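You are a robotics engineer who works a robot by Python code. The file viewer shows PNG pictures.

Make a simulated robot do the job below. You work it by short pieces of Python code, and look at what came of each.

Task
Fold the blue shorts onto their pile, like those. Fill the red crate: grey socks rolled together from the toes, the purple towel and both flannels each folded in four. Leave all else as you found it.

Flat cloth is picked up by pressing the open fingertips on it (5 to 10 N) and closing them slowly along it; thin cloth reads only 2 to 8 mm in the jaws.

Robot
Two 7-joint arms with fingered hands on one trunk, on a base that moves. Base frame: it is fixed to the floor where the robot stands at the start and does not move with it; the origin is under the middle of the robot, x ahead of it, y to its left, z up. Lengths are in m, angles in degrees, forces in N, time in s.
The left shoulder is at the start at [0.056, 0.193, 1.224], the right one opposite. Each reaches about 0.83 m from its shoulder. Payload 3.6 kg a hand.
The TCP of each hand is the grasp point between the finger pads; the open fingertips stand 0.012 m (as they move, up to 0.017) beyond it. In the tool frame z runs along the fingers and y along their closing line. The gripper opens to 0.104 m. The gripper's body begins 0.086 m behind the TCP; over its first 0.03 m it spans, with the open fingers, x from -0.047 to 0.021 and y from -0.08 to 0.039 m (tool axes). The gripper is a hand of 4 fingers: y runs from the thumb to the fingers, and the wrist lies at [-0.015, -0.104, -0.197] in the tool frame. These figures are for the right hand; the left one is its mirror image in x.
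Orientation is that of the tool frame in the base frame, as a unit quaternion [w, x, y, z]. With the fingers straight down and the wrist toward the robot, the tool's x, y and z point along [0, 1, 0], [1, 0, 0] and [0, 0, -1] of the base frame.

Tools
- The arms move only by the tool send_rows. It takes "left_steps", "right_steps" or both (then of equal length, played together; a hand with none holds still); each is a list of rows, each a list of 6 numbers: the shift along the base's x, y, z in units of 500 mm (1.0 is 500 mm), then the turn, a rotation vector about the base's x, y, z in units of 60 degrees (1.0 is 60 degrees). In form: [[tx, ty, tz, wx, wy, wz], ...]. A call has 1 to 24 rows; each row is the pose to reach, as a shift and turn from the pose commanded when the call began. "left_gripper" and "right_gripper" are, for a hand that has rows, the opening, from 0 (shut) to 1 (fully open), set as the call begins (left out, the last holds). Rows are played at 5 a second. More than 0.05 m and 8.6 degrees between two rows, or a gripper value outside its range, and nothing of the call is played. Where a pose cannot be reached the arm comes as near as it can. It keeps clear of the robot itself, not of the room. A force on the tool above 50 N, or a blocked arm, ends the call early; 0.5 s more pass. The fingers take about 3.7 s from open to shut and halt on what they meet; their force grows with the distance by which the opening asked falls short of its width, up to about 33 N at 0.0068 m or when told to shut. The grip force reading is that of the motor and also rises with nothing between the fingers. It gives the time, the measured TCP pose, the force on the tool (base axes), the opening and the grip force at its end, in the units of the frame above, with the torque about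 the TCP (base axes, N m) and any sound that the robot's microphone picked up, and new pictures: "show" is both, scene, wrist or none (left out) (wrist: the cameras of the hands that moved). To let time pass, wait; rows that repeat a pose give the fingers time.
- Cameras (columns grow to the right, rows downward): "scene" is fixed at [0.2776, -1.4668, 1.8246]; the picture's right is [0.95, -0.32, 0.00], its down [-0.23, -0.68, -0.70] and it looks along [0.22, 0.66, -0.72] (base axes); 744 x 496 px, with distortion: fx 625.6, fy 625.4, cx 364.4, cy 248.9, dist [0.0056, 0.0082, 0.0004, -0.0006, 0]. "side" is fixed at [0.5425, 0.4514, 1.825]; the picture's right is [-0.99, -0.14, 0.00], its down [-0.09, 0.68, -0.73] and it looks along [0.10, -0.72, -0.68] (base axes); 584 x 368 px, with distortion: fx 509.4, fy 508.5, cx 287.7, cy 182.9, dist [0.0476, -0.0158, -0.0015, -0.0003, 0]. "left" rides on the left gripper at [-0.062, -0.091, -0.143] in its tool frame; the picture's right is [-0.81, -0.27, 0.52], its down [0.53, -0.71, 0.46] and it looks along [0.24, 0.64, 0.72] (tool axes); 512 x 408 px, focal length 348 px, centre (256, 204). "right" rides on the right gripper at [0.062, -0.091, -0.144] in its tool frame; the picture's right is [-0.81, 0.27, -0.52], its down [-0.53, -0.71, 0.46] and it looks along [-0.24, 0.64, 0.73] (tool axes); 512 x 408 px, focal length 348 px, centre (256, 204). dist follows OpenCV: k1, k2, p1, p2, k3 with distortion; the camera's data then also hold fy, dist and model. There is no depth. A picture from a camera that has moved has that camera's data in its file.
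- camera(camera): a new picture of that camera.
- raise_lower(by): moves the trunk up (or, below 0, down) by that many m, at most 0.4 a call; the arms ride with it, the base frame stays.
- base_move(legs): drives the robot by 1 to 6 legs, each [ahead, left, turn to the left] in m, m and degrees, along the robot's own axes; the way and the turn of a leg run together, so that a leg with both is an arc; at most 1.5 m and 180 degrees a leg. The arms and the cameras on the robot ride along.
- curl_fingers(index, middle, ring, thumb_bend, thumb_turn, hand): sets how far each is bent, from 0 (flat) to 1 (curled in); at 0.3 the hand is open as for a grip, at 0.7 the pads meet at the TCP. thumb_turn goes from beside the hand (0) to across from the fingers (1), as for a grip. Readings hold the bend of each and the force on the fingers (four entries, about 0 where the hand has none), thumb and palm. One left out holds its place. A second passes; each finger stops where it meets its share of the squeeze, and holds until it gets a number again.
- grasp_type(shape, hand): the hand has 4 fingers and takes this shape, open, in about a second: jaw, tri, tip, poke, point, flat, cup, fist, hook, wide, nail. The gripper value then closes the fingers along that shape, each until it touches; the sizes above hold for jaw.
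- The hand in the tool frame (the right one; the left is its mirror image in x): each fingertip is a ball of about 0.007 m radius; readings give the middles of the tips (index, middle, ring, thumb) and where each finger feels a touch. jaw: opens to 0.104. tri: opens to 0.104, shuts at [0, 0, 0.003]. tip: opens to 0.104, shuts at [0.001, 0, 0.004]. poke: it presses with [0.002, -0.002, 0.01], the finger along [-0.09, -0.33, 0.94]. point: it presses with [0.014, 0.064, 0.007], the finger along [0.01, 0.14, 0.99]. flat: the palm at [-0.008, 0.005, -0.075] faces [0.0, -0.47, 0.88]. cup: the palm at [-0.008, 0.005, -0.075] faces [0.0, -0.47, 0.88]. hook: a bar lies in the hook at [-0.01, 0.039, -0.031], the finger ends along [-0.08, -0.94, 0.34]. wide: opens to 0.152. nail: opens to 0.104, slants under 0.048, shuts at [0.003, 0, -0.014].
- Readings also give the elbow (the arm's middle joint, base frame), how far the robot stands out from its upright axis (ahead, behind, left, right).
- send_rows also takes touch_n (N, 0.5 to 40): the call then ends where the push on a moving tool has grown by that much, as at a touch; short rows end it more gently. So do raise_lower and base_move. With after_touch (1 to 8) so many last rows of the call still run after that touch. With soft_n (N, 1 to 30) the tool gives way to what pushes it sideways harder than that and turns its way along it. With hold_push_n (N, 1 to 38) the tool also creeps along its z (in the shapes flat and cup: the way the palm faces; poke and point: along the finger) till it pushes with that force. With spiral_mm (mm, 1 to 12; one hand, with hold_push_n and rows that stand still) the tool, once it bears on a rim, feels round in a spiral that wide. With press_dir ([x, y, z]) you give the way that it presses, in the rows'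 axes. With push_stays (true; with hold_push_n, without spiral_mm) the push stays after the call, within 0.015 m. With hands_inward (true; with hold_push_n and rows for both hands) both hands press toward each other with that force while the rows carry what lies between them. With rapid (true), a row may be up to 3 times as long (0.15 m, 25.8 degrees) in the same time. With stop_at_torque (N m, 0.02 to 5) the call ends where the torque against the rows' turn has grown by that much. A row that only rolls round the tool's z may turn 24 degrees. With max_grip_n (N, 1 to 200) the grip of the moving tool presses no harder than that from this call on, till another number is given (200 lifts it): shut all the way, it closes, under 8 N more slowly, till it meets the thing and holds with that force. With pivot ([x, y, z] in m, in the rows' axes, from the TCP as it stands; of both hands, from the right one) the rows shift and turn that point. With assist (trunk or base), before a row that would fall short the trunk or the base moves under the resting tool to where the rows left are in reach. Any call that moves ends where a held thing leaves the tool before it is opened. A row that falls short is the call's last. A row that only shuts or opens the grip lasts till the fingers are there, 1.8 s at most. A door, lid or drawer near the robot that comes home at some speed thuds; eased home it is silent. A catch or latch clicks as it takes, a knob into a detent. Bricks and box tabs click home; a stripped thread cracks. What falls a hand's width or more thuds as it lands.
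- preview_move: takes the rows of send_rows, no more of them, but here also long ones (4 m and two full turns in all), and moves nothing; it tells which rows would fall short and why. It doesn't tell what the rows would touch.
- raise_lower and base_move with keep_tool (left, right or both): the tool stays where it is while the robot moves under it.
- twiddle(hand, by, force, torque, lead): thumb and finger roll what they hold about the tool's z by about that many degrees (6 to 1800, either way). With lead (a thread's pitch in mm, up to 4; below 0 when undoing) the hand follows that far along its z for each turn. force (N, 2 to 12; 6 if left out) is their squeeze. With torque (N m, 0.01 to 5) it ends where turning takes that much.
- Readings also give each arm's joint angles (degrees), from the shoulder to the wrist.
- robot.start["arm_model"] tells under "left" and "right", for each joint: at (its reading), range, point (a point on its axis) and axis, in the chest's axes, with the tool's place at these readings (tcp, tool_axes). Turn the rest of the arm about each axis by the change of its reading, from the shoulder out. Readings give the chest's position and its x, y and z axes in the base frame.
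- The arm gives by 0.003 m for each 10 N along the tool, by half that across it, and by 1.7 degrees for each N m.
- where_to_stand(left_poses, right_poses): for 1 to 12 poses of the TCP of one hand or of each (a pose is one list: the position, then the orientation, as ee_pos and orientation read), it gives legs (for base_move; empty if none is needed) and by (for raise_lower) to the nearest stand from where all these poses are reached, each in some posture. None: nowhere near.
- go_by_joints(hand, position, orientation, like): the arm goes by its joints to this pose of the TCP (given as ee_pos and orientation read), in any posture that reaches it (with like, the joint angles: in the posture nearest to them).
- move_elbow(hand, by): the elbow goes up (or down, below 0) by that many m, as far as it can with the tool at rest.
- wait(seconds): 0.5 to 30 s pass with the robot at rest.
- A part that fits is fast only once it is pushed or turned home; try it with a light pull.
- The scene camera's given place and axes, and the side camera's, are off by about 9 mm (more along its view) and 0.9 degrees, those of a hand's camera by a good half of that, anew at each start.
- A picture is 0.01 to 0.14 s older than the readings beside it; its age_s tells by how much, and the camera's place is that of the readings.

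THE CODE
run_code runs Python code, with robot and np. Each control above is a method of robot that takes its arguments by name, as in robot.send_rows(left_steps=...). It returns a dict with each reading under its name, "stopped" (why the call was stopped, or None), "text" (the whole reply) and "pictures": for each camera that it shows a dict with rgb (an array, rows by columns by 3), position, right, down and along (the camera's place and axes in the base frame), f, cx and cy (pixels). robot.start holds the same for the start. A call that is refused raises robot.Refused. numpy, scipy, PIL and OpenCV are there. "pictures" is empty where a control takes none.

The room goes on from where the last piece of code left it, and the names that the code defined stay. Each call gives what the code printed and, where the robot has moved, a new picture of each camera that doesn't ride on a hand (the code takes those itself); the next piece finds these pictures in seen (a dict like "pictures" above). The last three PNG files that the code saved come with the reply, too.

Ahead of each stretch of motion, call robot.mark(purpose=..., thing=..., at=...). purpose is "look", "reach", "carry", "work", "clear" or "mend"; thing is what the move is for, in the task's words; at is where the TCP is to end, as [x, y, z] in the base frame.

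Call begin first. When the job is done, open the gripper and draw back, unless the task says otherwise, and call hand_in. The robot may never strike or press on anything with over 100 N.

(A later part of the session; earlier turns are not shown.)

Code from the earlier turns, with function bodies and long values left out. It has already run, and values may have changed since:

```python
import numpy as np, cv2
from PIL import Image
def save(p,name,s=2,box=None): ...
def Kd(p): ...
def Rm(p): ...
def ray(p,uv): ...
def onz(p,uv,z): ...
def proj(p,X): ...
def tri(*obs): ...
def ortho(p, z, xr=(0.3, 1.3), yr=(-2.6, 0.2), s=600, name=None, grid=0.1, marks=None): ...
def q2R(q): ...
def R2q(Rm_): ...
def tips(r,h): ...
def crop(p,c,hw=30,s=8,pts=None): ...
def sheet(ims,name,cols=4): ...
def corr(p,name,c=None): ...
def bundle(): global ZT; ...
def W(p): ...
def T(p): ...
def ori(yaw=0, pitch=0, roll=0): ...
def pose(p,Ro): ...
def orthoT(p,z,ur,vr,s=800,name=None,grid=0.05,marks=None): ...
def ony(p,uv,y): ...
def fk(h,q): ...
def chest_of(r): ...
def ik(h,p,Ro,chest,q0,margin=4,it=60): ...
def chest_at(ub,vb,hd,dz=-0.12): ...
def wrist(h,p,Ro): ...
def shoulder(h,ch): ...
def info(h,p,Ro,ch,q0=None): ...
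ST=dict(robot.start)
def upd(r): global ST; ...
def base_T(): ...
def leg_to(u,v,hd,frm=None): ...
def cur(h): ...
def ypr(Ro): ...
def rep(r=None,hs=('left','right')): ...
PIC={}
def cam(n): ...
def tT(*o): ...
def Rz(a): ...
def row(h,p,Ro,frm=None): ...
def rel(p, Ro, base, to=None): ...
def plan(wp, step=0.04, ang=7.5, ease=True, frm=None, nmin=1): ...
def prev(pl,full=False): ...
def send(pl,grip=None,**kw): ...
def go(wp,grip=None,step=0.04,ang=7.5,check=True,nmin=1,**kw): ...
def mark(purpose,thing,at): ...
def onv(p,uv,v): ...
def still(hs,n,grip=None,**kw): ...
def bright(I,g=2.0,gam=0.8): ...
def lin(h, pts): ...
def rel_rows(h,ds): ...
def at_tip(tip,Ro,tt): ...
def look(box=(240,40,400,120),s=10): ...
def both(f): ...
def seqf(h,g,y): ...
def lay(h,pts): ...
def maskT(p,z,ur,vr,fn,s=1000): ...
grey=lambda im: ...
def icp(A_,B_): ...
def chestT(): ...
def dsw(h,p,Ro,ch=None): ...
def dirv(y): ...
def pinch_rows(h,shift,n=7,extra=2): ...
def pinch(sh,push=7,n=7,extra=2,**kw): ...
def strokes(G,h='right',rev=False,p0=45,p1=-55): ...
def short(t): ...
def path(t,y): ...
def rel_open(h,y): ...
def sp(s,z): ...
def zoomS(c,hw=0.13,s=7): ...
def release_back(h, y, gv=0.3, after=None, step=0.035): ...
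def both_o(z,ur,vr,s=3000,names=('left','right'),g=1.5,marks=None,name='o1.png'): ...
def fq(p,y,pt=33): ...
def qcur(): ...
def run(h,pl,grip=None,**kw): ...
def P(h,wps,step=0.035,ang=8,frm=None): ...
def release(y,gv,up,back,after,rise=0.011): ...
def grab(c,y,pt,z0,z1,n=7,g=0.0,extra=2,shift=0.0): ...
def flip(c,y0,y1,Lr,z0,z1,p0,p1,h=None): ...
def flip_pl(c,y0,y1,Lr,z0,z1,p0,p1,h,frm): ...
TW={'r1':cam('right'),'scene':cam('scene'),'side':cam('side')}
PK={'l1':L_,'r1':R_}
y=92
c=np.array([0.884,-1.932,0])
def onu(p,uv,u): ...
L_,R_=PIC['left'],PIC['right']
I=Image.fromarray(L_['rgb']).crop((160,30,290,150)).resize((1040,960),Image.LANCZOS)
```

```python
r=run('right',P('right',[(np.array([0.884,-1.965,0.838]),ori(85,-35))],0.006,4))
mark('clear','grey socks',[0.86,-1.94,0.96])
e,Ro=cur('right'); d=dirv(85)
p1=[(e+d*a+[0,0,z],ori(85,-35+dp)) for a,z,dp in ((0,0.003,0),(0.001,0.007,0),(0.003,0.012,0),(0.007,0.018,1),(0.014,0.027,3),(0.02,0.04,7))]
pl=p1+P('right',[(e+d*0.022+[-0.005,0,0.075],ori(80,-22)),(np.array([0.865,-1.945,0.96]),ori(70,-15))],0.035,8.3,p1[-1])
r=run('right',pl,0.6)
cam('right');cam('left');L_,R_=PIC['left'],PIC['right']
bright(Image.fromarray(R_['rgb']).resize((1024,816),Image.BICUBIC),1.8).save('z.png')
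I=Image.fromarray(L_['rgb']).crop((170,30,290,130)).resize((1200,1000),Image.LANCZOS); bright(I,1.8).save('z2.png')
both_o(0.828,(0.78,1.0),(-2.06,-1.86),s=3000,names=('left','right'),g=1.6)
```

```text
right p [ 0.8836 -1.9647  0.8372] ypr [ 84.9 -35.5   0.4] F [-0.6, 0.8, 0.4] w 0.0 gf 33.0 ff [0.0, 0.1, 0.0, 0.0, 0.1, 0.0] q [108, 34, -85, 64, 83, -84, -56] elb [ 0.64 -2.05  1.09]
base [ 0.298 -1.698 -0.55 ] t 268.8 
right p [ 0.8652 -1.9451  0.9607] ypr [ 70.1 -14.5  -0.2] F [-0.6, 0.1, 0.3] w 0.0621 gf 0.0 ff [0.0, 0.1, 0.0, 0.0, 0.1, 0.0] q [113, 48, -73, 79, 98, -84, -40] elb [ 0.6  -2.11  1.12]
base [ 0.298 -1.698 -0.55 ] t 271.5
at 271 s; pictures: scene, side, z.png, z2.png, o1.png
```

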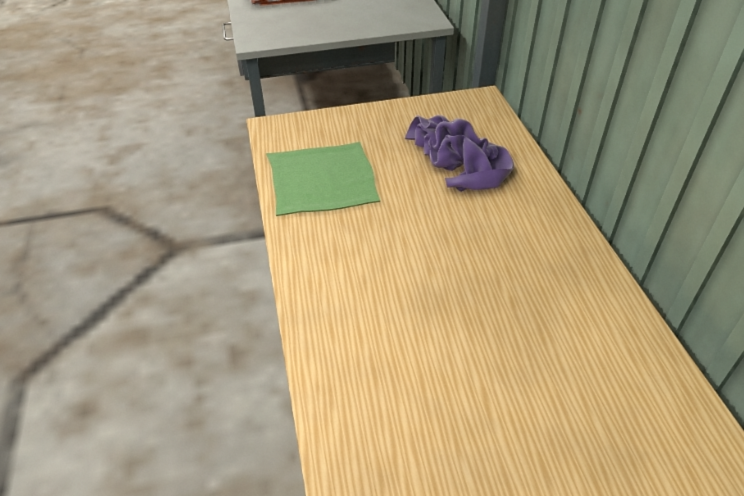

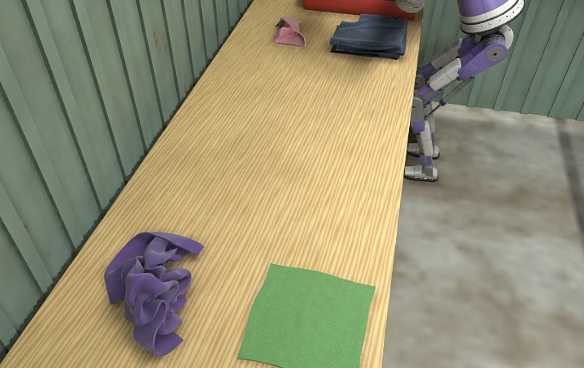

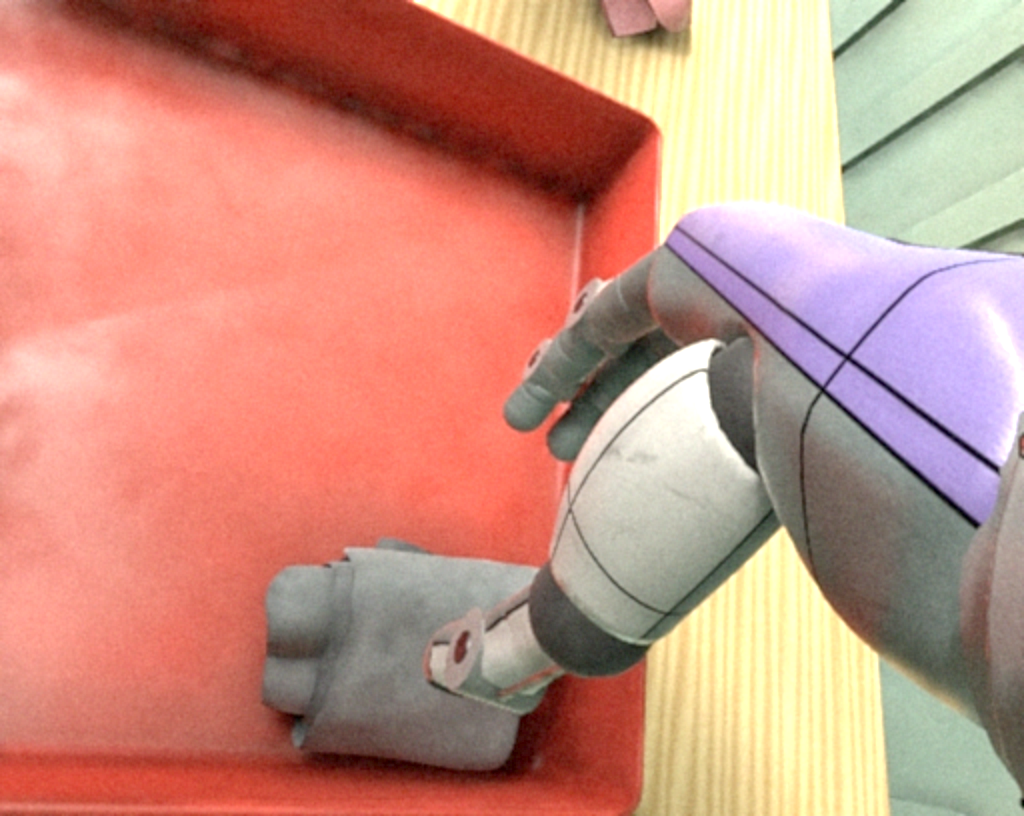

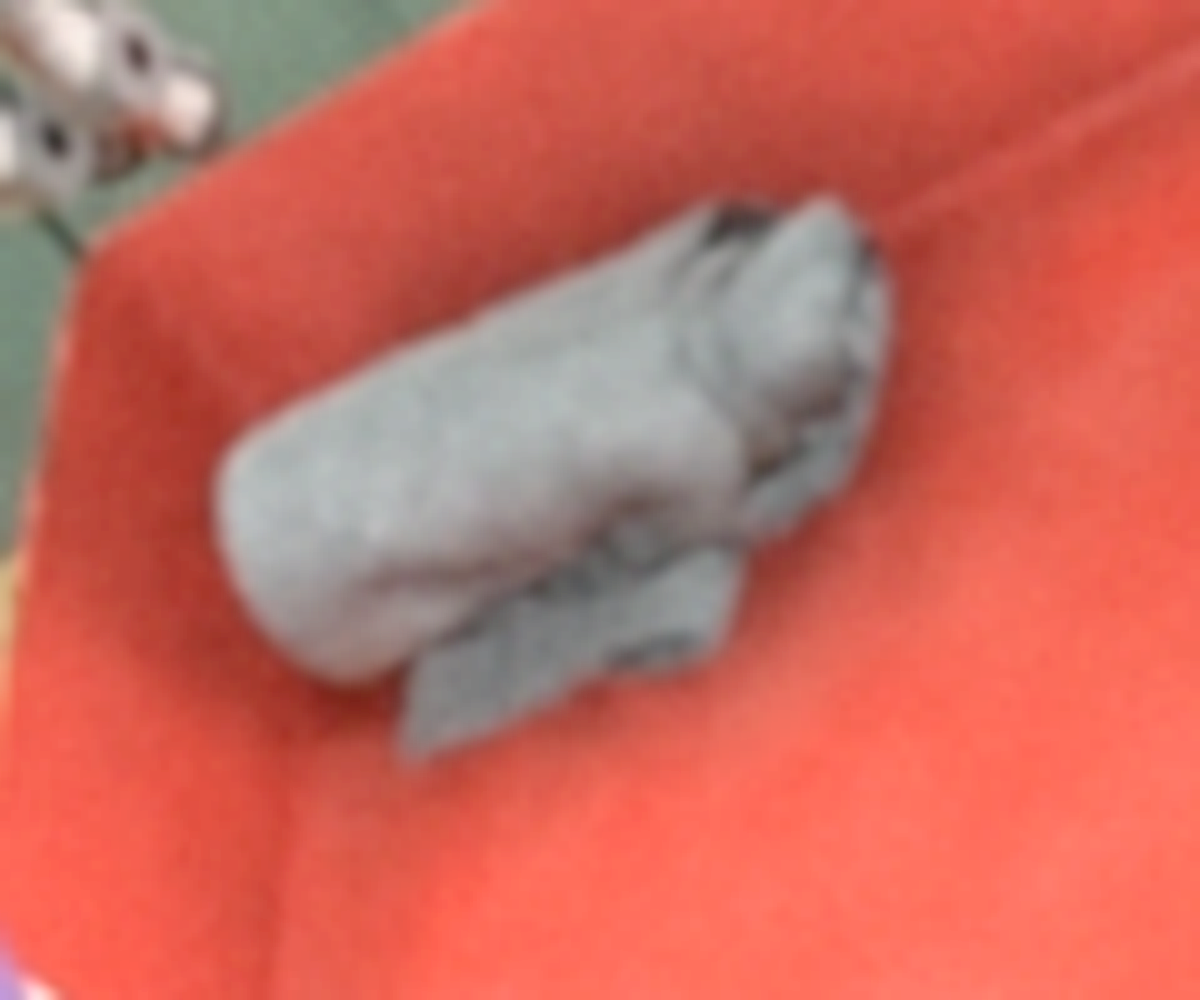

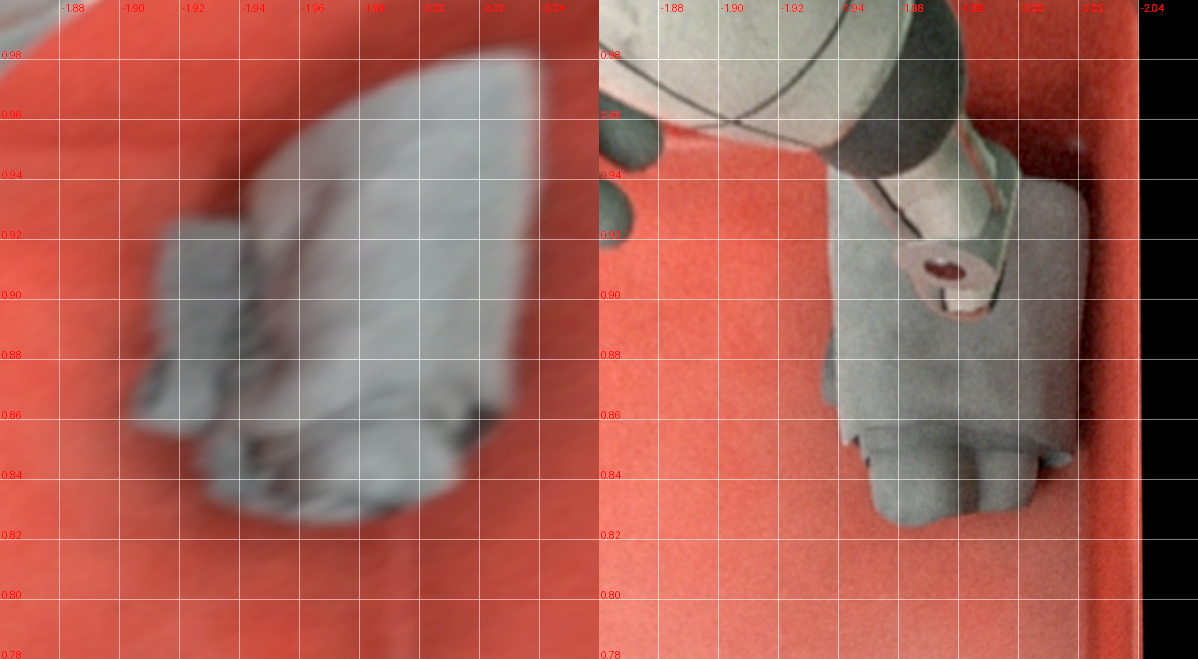

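```python
PK['r2']=R_; PK['l2']=L_
Sc,Sd=TW['scene3'],TW['side3']
sc=lambda x,y:(Sc,(395+x/8-0.5,100+y/8-0.5)); sd=lambda x,y:(Sd,(95+x/7-0.5,222+y/7-0.5))
print('A',tT(sc(82,305),sd(615,828)))
print('B',tT(sc(558,292),sd(578,183)))
print('C1',tT(sc(403,627),sd(722,233)),'C2',tT(sc(418,693),sd(762,175)))
print('D',T(onz(*sd(113,578),0.806)).round(3),T(onz(*sd(210,675),0.806)).round(3))
ims=[]
for k in ('r1','r2'):
    p=TW[k]; a=proj(p,W(np.array([0.97,-0.12,0.84]))); print(k,a)
    ims.append(bright(Image.fromarray(p['rgb']).resize((1024,816),Image.BICUBIC),1.4))
sheet(ims,'z.png',2)
sheet([bright(orthoT(p,0.83,(0.8,1.2),(-0.36,0.1),1800),1.3) for p in (Sc,Sd)],'o1.png',2)
```

```text
A (array([ 0.8555, -0.0127,  0.8053]), [[0.2, -0.1], [0.3, 0.1]])
B (array([ 0.943 , -0.1869,  0.9026]), [[-6.3, 3.3], [-6.7, -3.7]])
C1 (array([ 0.9023, -0.2308,  0.8211]), [[0.4, -0.2], [0.4, 0.2]]) C2 (array([ 0.8983, -0.2608,  0.8188]), [[0.6, -0.3], [0.6, 0.3]])
D [ 1.052 -0.06   0.806] [ 1.004 -0.033  0.806]
r1 [536.7804 129.4544]
r2 [376.9237 -97.2461]
at 271 s; pictures: o1.png
```

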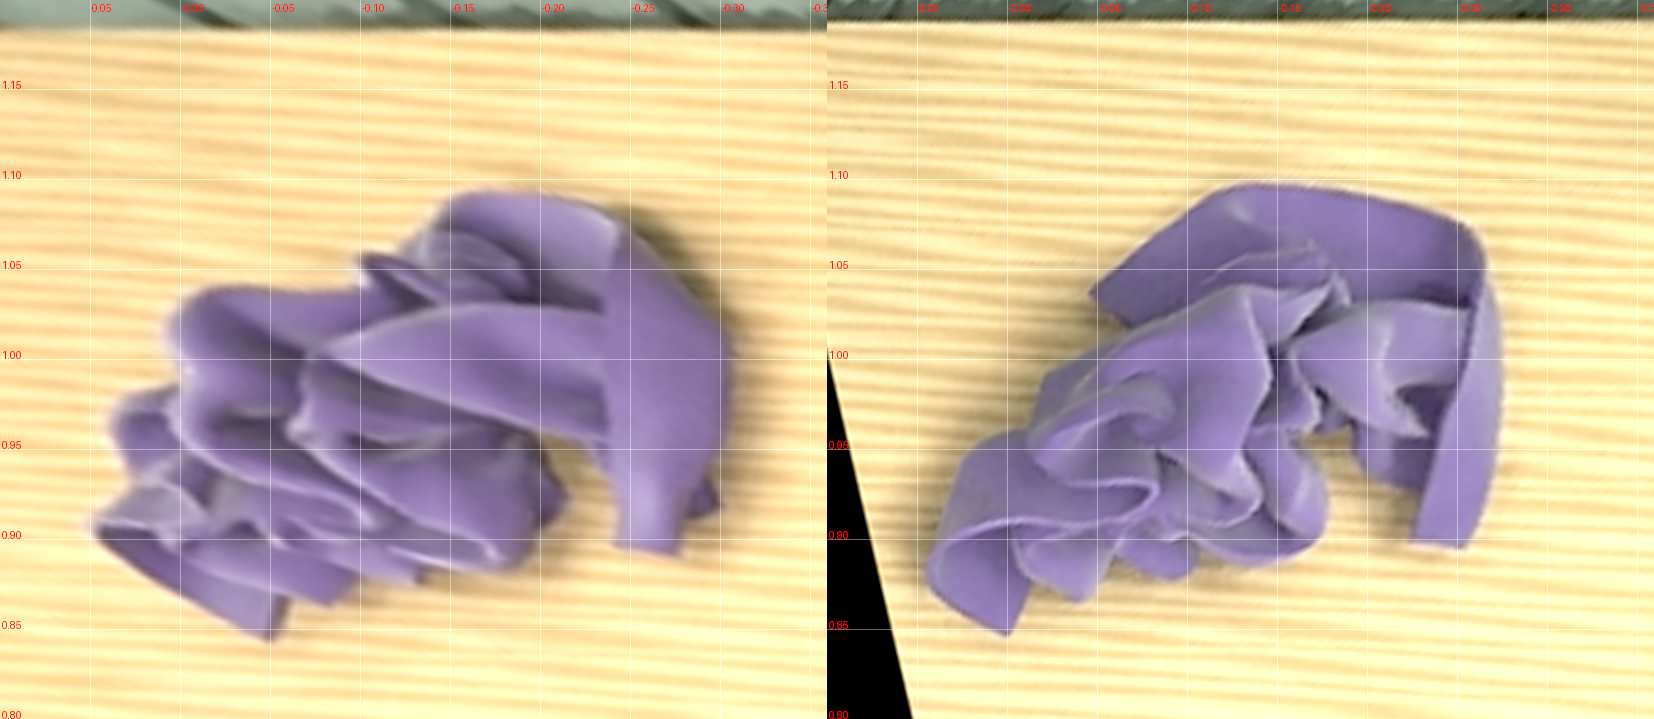

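```python
BT=(0.29,-0.205,0.0)
mark('reach','purple towel',[0.90,-0.24,0.85])
pr_=rel([0.78,-0.34,1.02],ori(25,0),BT); pl_=rel([0.76,0.06,1.02],ori(-25,0),BT)
r=go({'right':[pr_],'left':[pl_]},grip={'right':0.4,'left':0.4})
PK['l3']=cam('left'); PK['r3']=cam('right')
print(leg_to(*BT))
r=upd(robot.base_move(legs=[leg_to(*BT)])); rep(r)
for h in ('left','right'): bright(Image.fromarray(cam(h)['rgb']).resize((1280,1020),Image.BICUBIC),1.3).save(h+'.png')
```

```text
right p [ 0.7876 -1.8378  1.0197] ypr [24.5  0.1  0.3] F [-0.8, 0.3, 0.0] w 0.0401 gf 0.1 ff [0.0, 0.1, 0.1, 0.1, 0.0, 0.0] q [117, 56, -71, 124, 73, -77, 43] elb [ 0.57 -2.14  1.14]
left p [ 0.7708 -1.4375  1.0201] ypr [-25.7  -0.1   0.1] F [0.2, 0.3, -0.3] w 0.043 gf 0.1 ff [0.1, 0.0, 0.1, 0.1, 0.0, 0.0] q [99, 78, -51, 122, 85, -72, 18] elb [ 0.47 -1.21  1.13]
base [ 0.298 -1.698 -0.55 ] t 273.5 
[-0.015416813343831317, 1.493170447893603, 0.5499999999999998]
left p [0.7579 0.0593 1.0201] ypr [-24.9  -0.1   0.1] F [0.1, 0.1, 0.2] w 0.043 gf 0.0 ff [0.0, 0.0, 0.0, 0.1, 0.0, 0.0] q [99, 78, -51, 122, 85, -72, 18] elb [0.45 0.28 1.13]
right p [ 0.7798 -0.3409  1.0197] ypr [25.4 -0.1  0.3] F [-0.8, 0.1, 0.4] w 0.0401 gf 0.0 ff [0.1, 0.0, 0.0, 0.0, 0.1, 0.0] q [117, 56, -71, 123, 73, -77, 43] elb [ 0.56 -0.65  1.14]
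base [ 0.29 -0.21  0.05] t 286.4
at 286 s; pictures: scene, side, left.png, right.png
```

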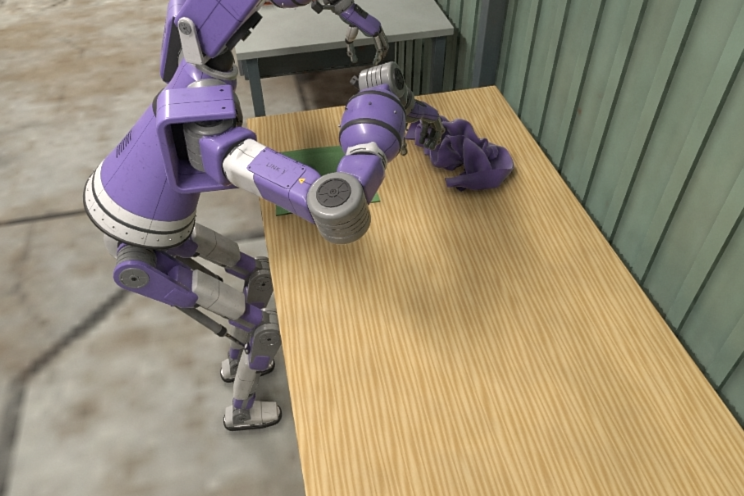

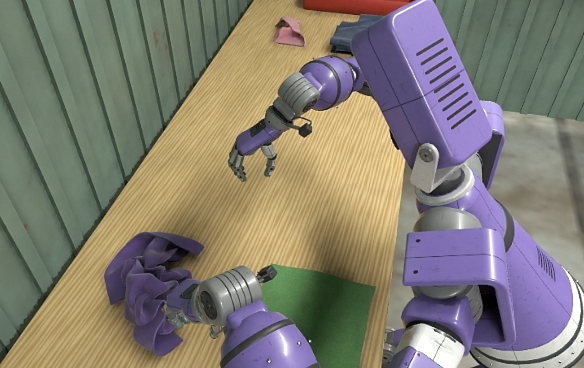

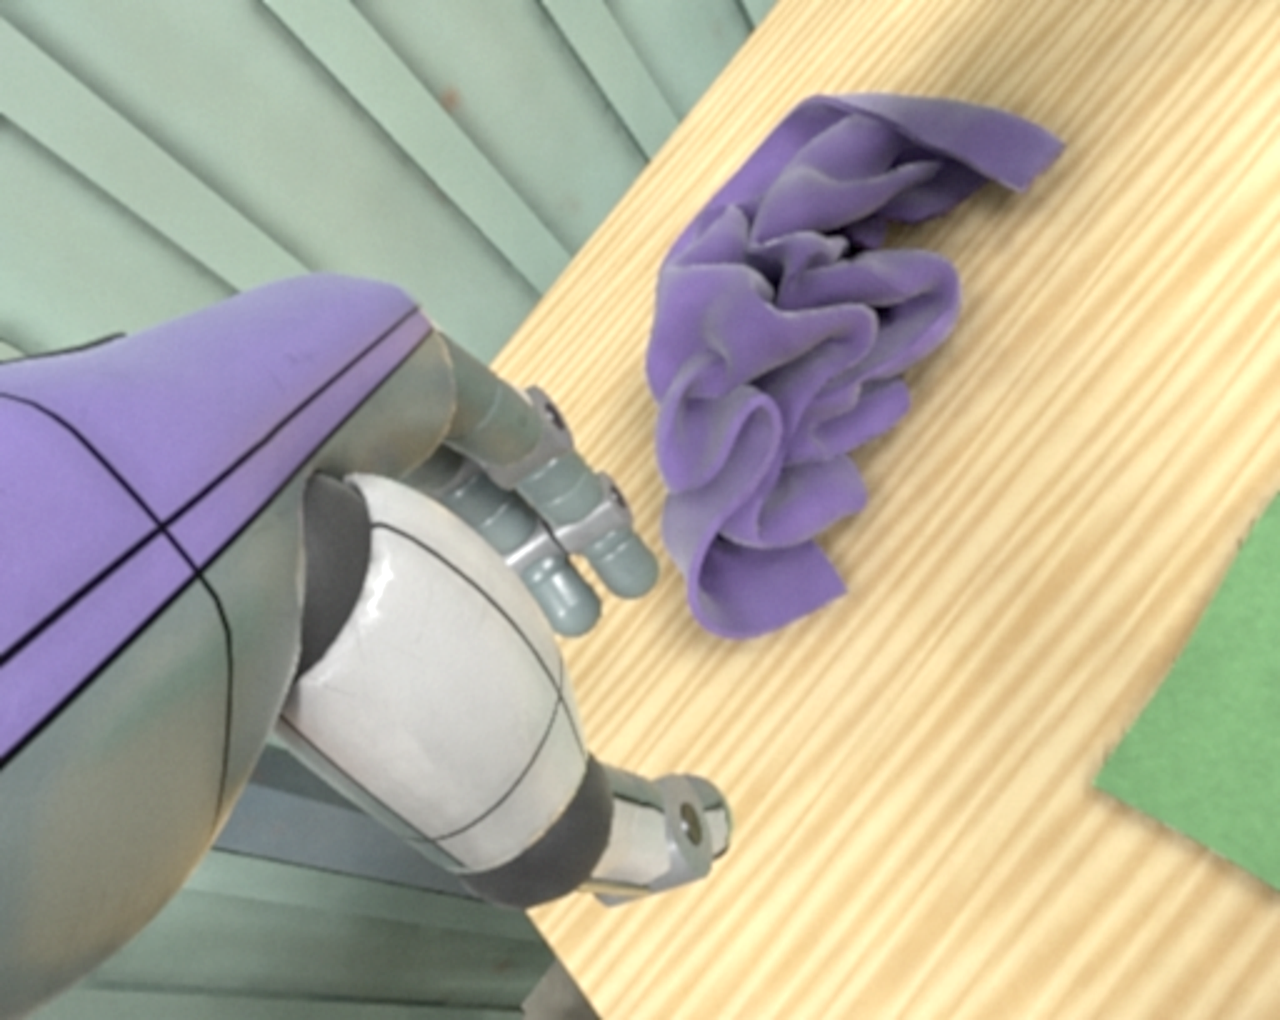

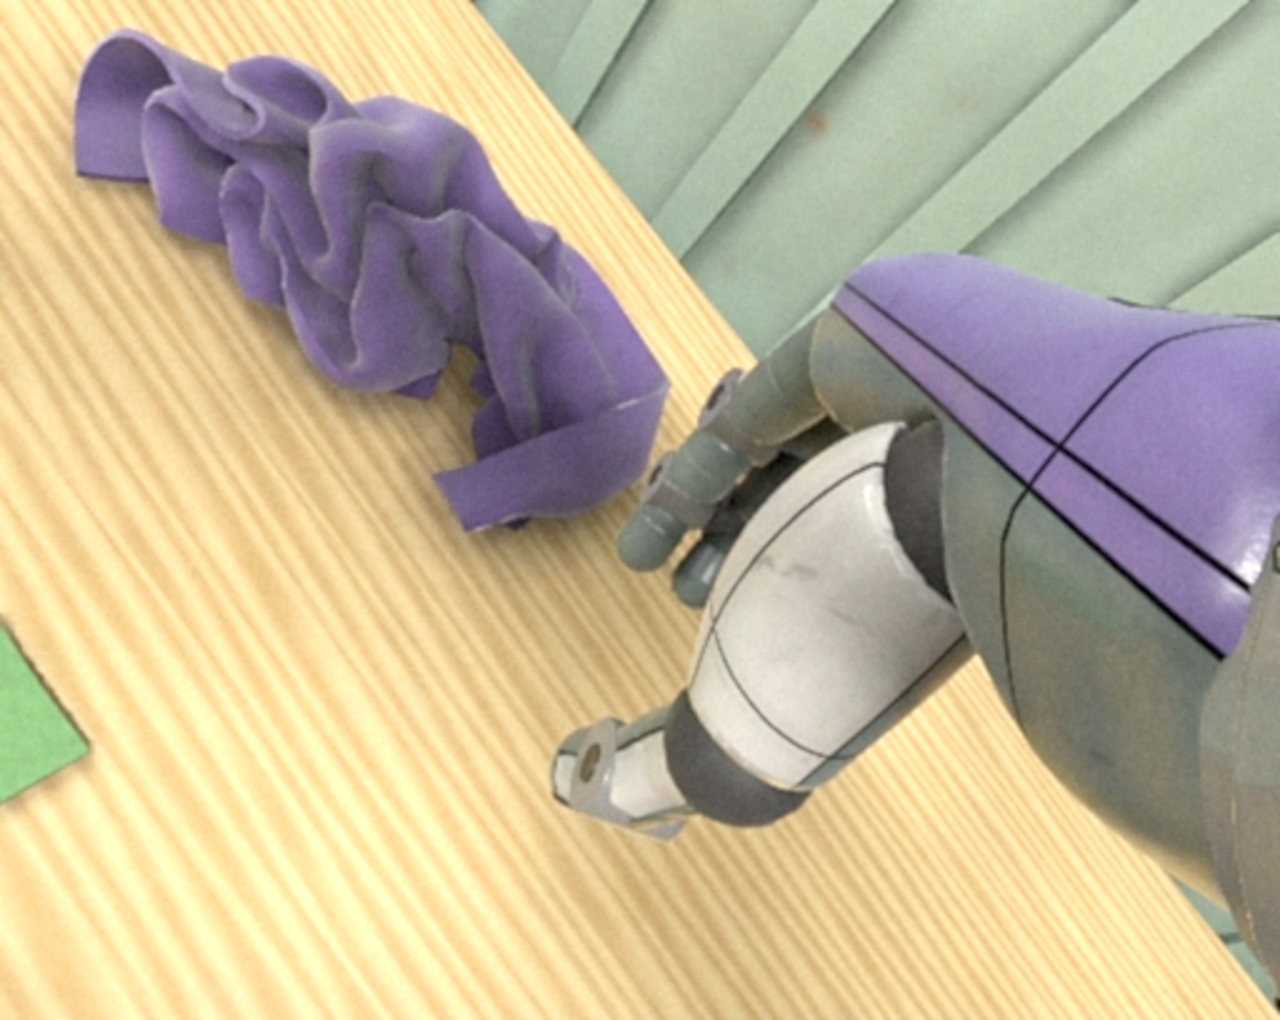

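```python
L_,R_=PIC['left'],PIC['right']
l=lambda x,y:(L_,(x/2.5-0.3,y/2.5-0.3)); rr=lambda x,y:(R_,(x/2.5-0.3,y/2.5-0.3))
print('A',tT(l(846,593),rr(77,175)))
print('C1',tT(l(1022,191),rr(435,475)),'C2',tT(l(1065,147),rr(467,530)))
print('top',tT(l(820,97),rr(667,380)))
print('green',T(onz(*l(1096,788),0.805)).round(3),T(onz(*rr(90,747),0.805)).round(3))
both_o(0.815,(0.80,1.06),(-0.32,0.08),s=2000,names=('left','right'),g=1.3)
bright(Image.fromarray(R_['rgb']).crop((140,110,280,230)).resize((1120,960),Image.LANCZOS),1.7).save('z.png')
bright(Image.fromarray(L_['rgb']).crop((310,20,440,130)).resize((1040,880),Image.LANCZOS),1.7).save('z2.png')
```

```text
A (array([ 0.8583, -0.0104,  0.7989]), [[-1.0, -0.7], [-1.1, 0.6]])
C1 (array([ 0.9043, -0.2281,  0.8189]), [[-0.6, -0.4], [-0.6, 0.4]]) C2 (array([ 0.9009, -0.2592,  0.8174]), [[-0.6, -0.3], [-0.5, 0.4]])
top (array([ 1.0489, -0.248 ,  0.8457]), [[-2.2, -2.0], [-2.4, 1.9]])
green [0.725 0.001 0.805] [ 0.729 -0.256  0.805]
at 286 s; pictures: o1.png, z.png, z2.png
```

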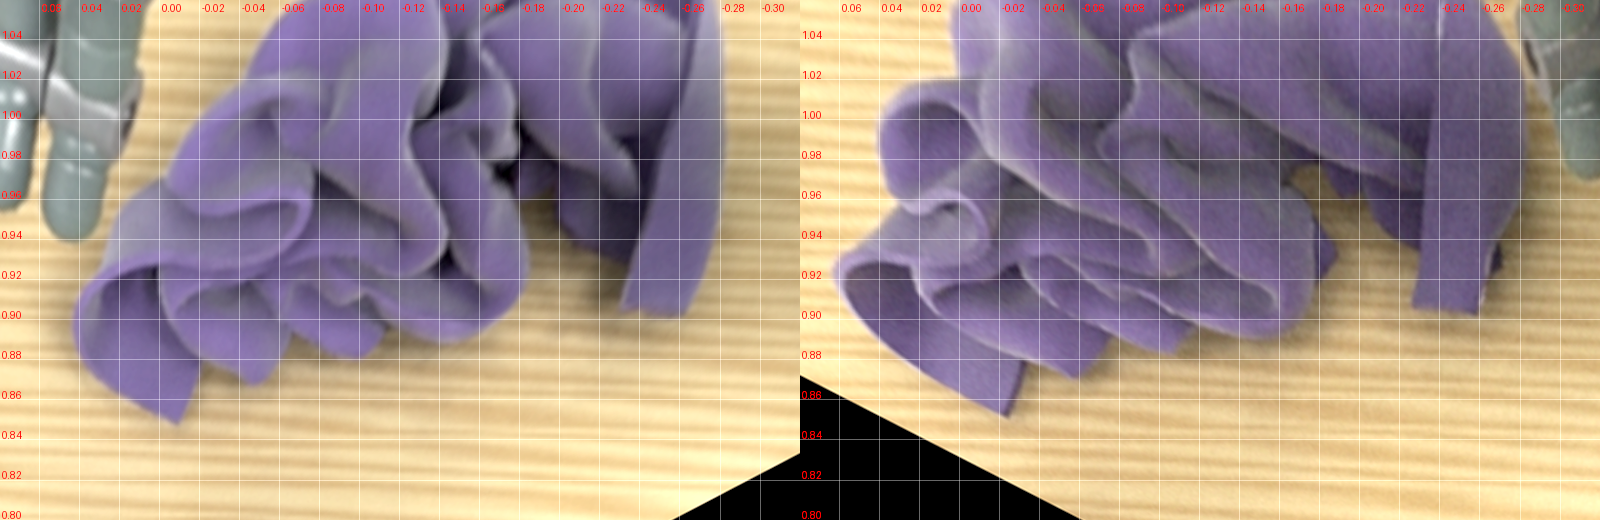

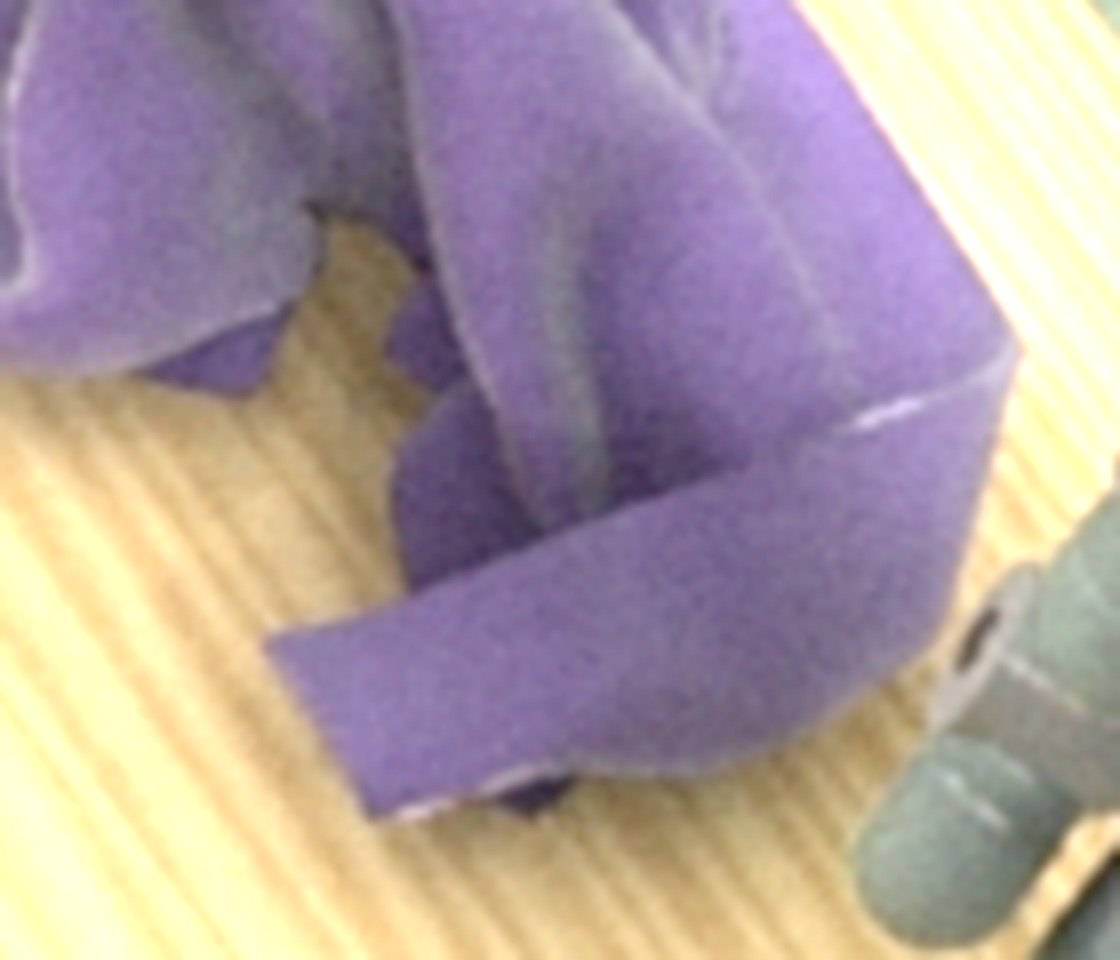

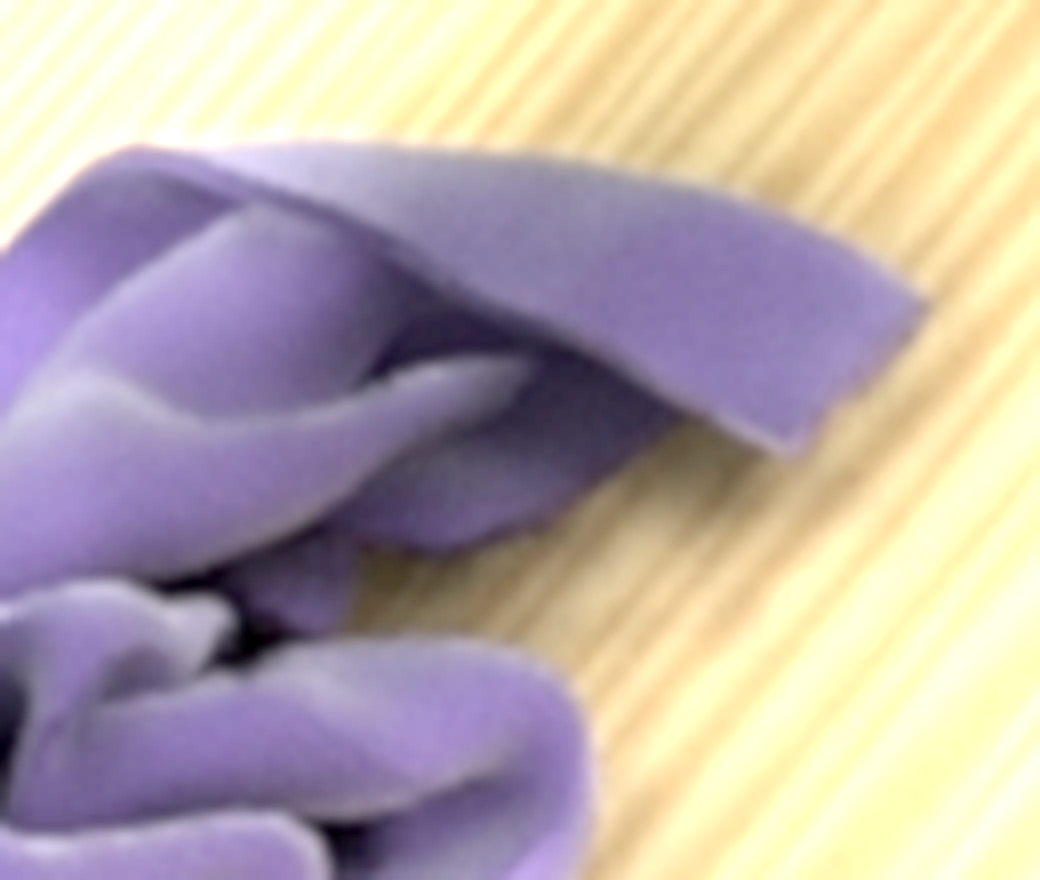

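```python
cA=np.array([0.860,-0.010,0]); cC=np.array([0.912,-0.229,0])
RA=ori(20,0); RC=ori(82,-10)
wp={'left':[(cA+[-0.02,0.01,0.90],ori(10,0)),(cA+[-0.004,0,0.852],RA)],'right':[(cC+[-0.02,-0.02,0.93],ori(68,-6)),(cC+[0,0,0.862],RC)]}
pl=plan(wp,0.04,7.5)
print(prev({'left':pl['left']+[(cA+[0,0,0.81],RA)],'right':pl['right']+[(cC+[0,0,0.812],RC)]}),dsw('right',cC+[0,0,0.812],RC))
```

```text
every row is in reach 0.5751393081138946
at 286 s; pictures: scene, side
```

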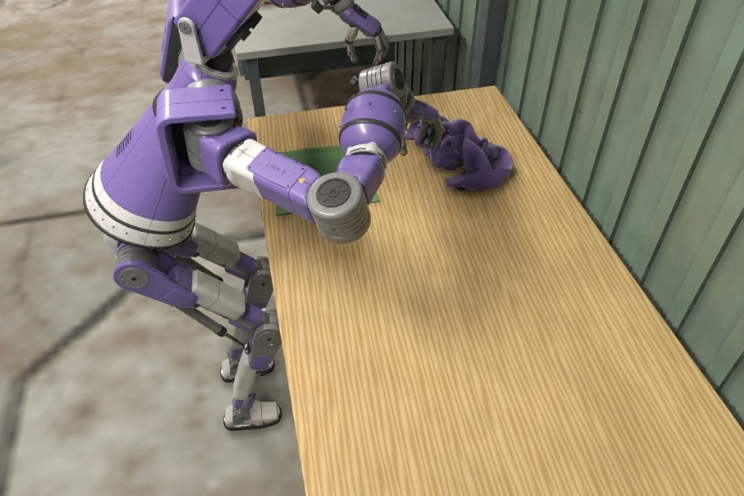

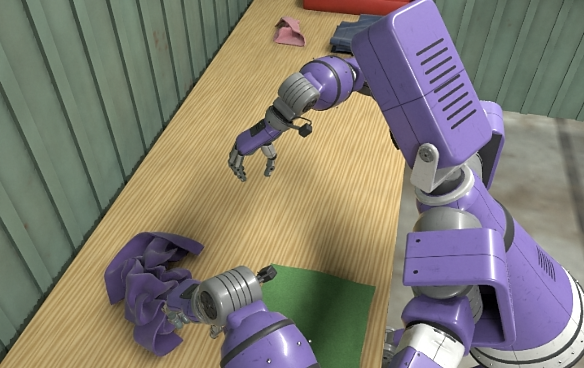

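```python
mark('reach','purple towel',[0.912,-0.229,0.817])
r=send(pl,grip={'left':0.28,'right':0.28}); rep(r)
for h in ('left','right'): bright(Image.fromarray(cam(h)['rgb']).resize((1024,816),Image.BICUBIC),1.4).save(h+'.png')
def tipmarks(h,p=None,Ro=None):
    t=T(np.array(tips(ST,h))); c0,R0_=cur(h)
    if p is not None: t=(t-c0)@R0_@(Ro if Ro is not None else R0_).T+p
    return t
mk=np.r_[tipmarks('left',cA+[0,0,0.815],RA),tipmarks('right',cC+[0,0,0.815],RC)]
sheet([bright(orthoT(PIC['left'],0.805,(0.82,0.96),(-0.07,0.07),5000,grid=0.02,marks=mk),1.4),bright(orthoT(PIC['right'],0.819,(0.86,1.0),(-0.30,-0.16),5000,grid=0.02,marks=mk),1.4)],'o1.png',2)
```

```text
left p [ 0.8556 -0.0108  0.852 ] ypr [19.8  0.   0.2] F [0.3, 0.1, 0.0] w 0.0269 gf 0.3 ff [0.1, 0.0, 0.0, 0.0, 0.1, 0.0] q [88, 47, -66, 108, 34, -86, 75] elb [0.57 0.19 1.03]
right p [ 0.9114 -0.2296  0.8615] ypr [82.3 -9.9  0.1] F [-0.9, 0.3, 0.5] w 0.0283 gf 0.0 ff [0.0, 0.0, 0.0, 0.1, 0.0, 0.0] q [107, 13, -76, 51, 94, -72, -49] elb [ 0.67 -0.45  1.08]
base [ 0.29 -0.21  0.05] t 288.9
at 289 s; pictures: scene, side, left.png, right.png, o1.png
```

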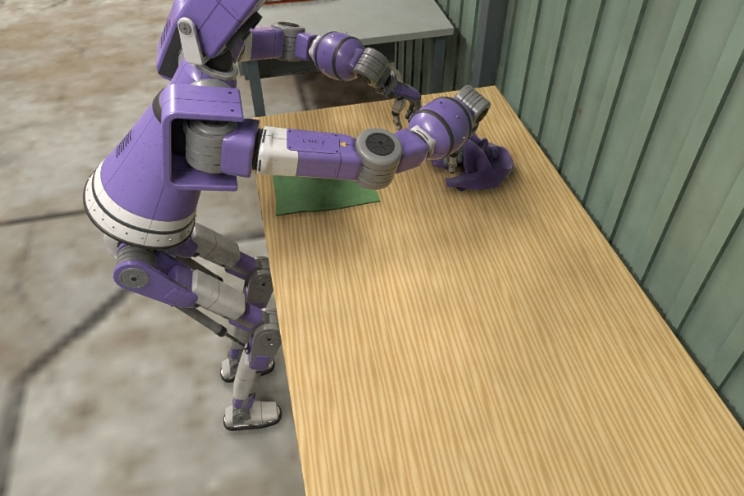

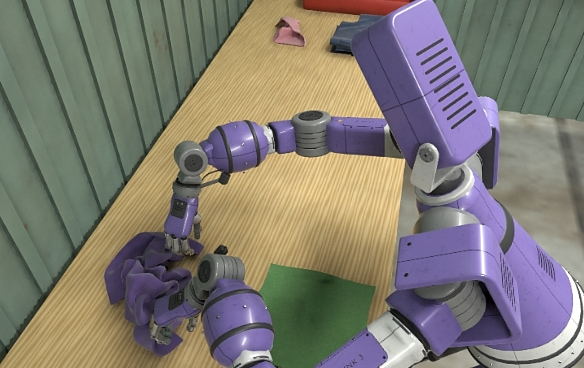

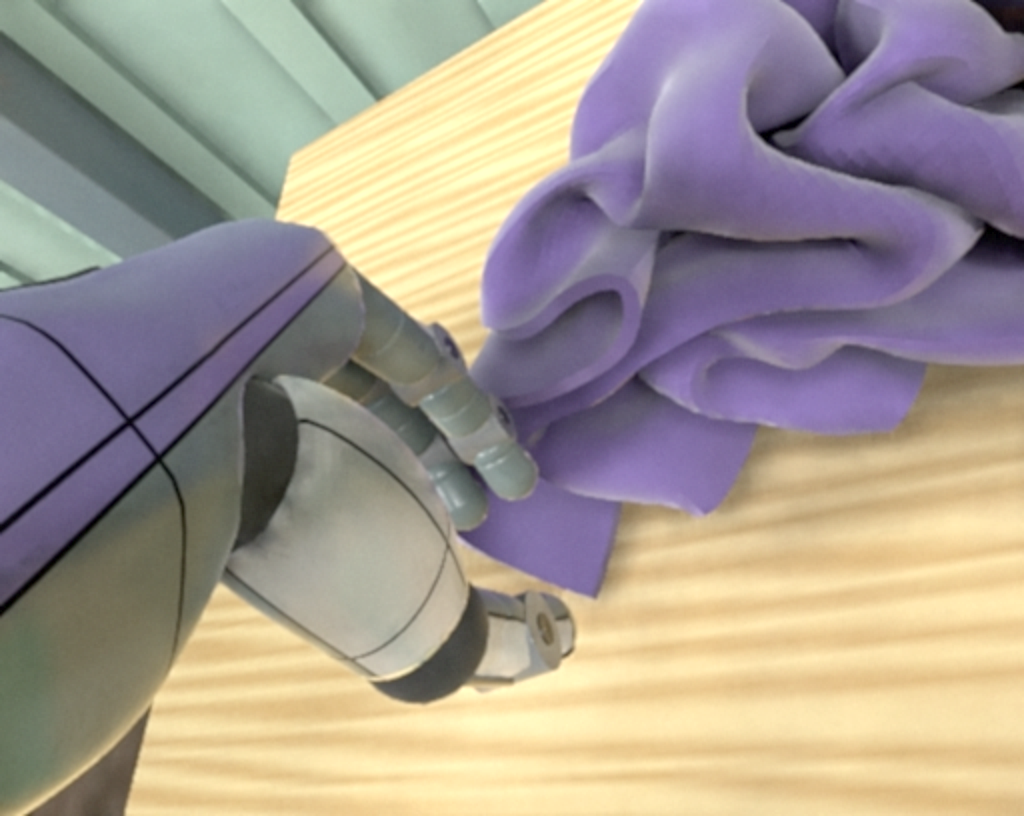

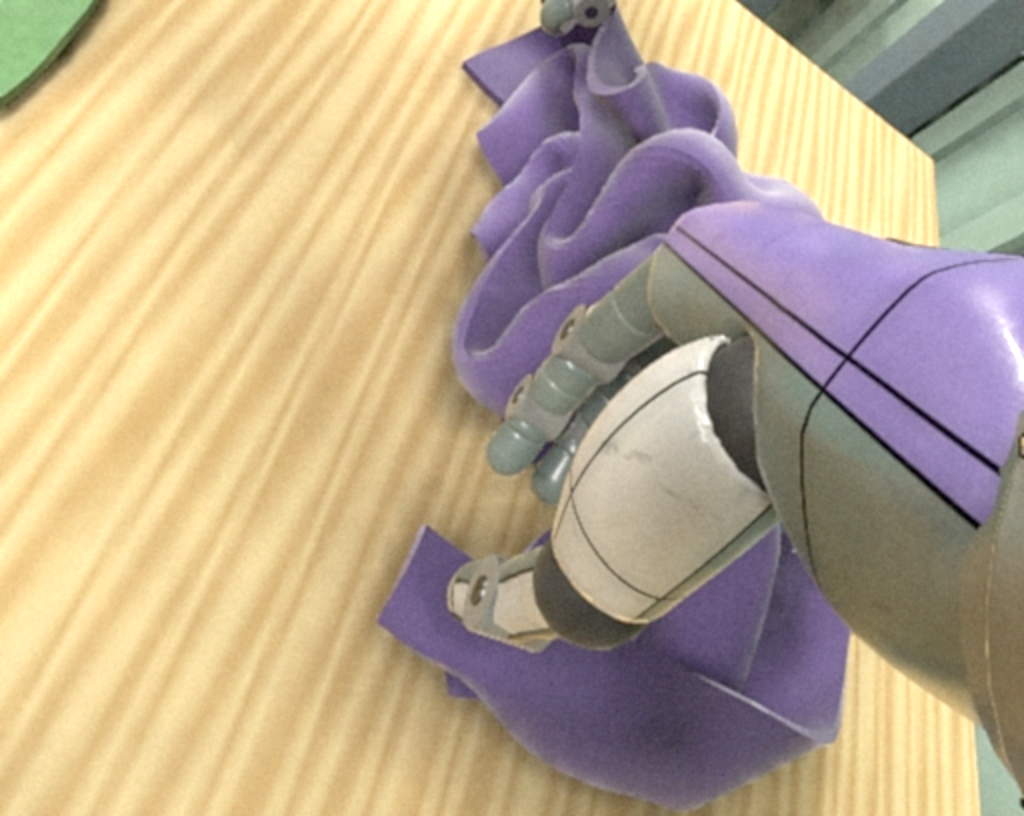

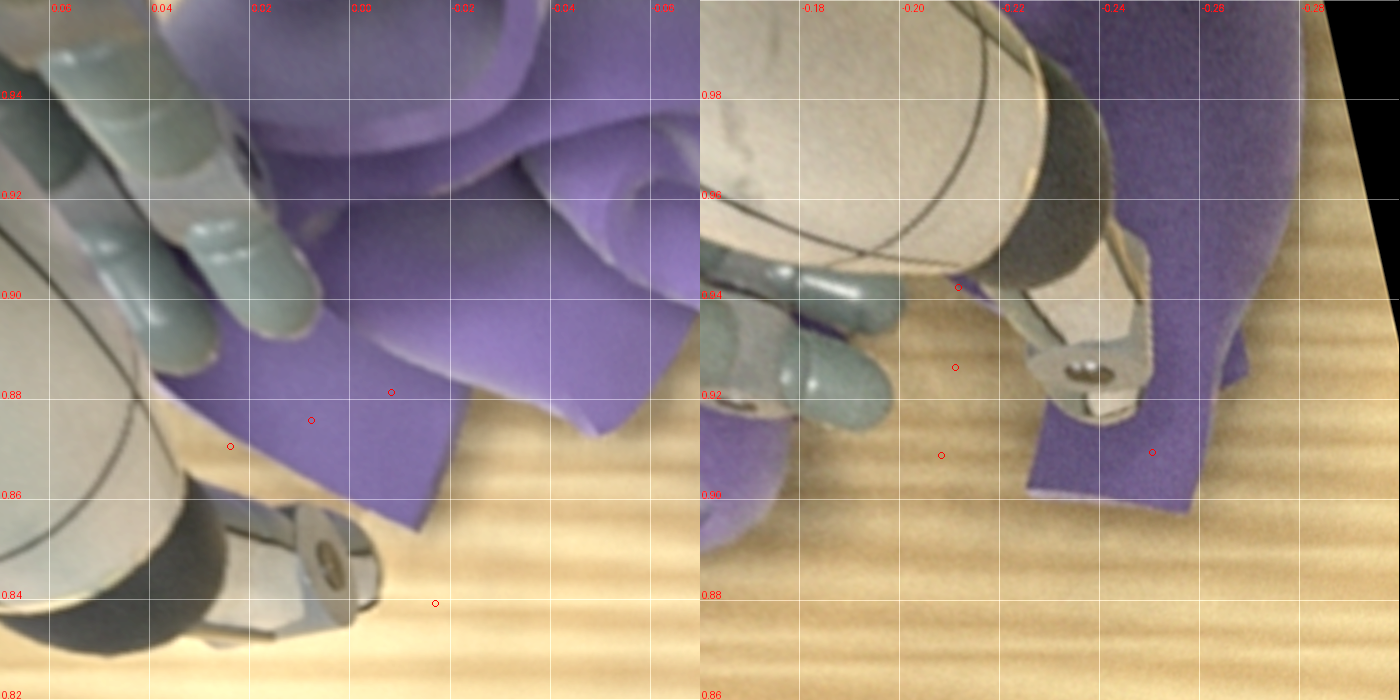

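```python
rep()
print(cA,cC)
for h in ('left','right'): cam(h)
sheet([bright(Image.fromarray(PIC[h]['rgb']).resize((768,612),Image.BICUBIC),1.4) for h in ('left','right')],'z.png',2)
```

```text
left p [ 0.8556 -0.0108  0.852 ] ypr [19.8  0.   0.2] F [0.3, 0.1, 0.0] w 0.0269 gf 0.3 ff [0.1, 0.0, 0.0, 0.0, 0.1, 0.0] q [88, 47, -66, 108, 34, -86, 75] elb [0.57 0.19 1.03]
right p [ 0.9114 -0.2296  0.8615] ypr [82.3 -9.9  0.1] F [-0.9, 0.3, 0.5] w 0.0283 gf 0.0 ff [0.0, 0.0, 0.0, 0.1, 0.0, 0.0] q [107, 13, -76, 51, 94, -72, -49] elb [ 0.67 -0.45  1.08]
base [ 0.29 -0.21  0.05] t 288.9 
[ 0.86 -0.01  0.  ] [ 0.912 -0.229  0.   ]
at 289 s; pictures: z.png
```

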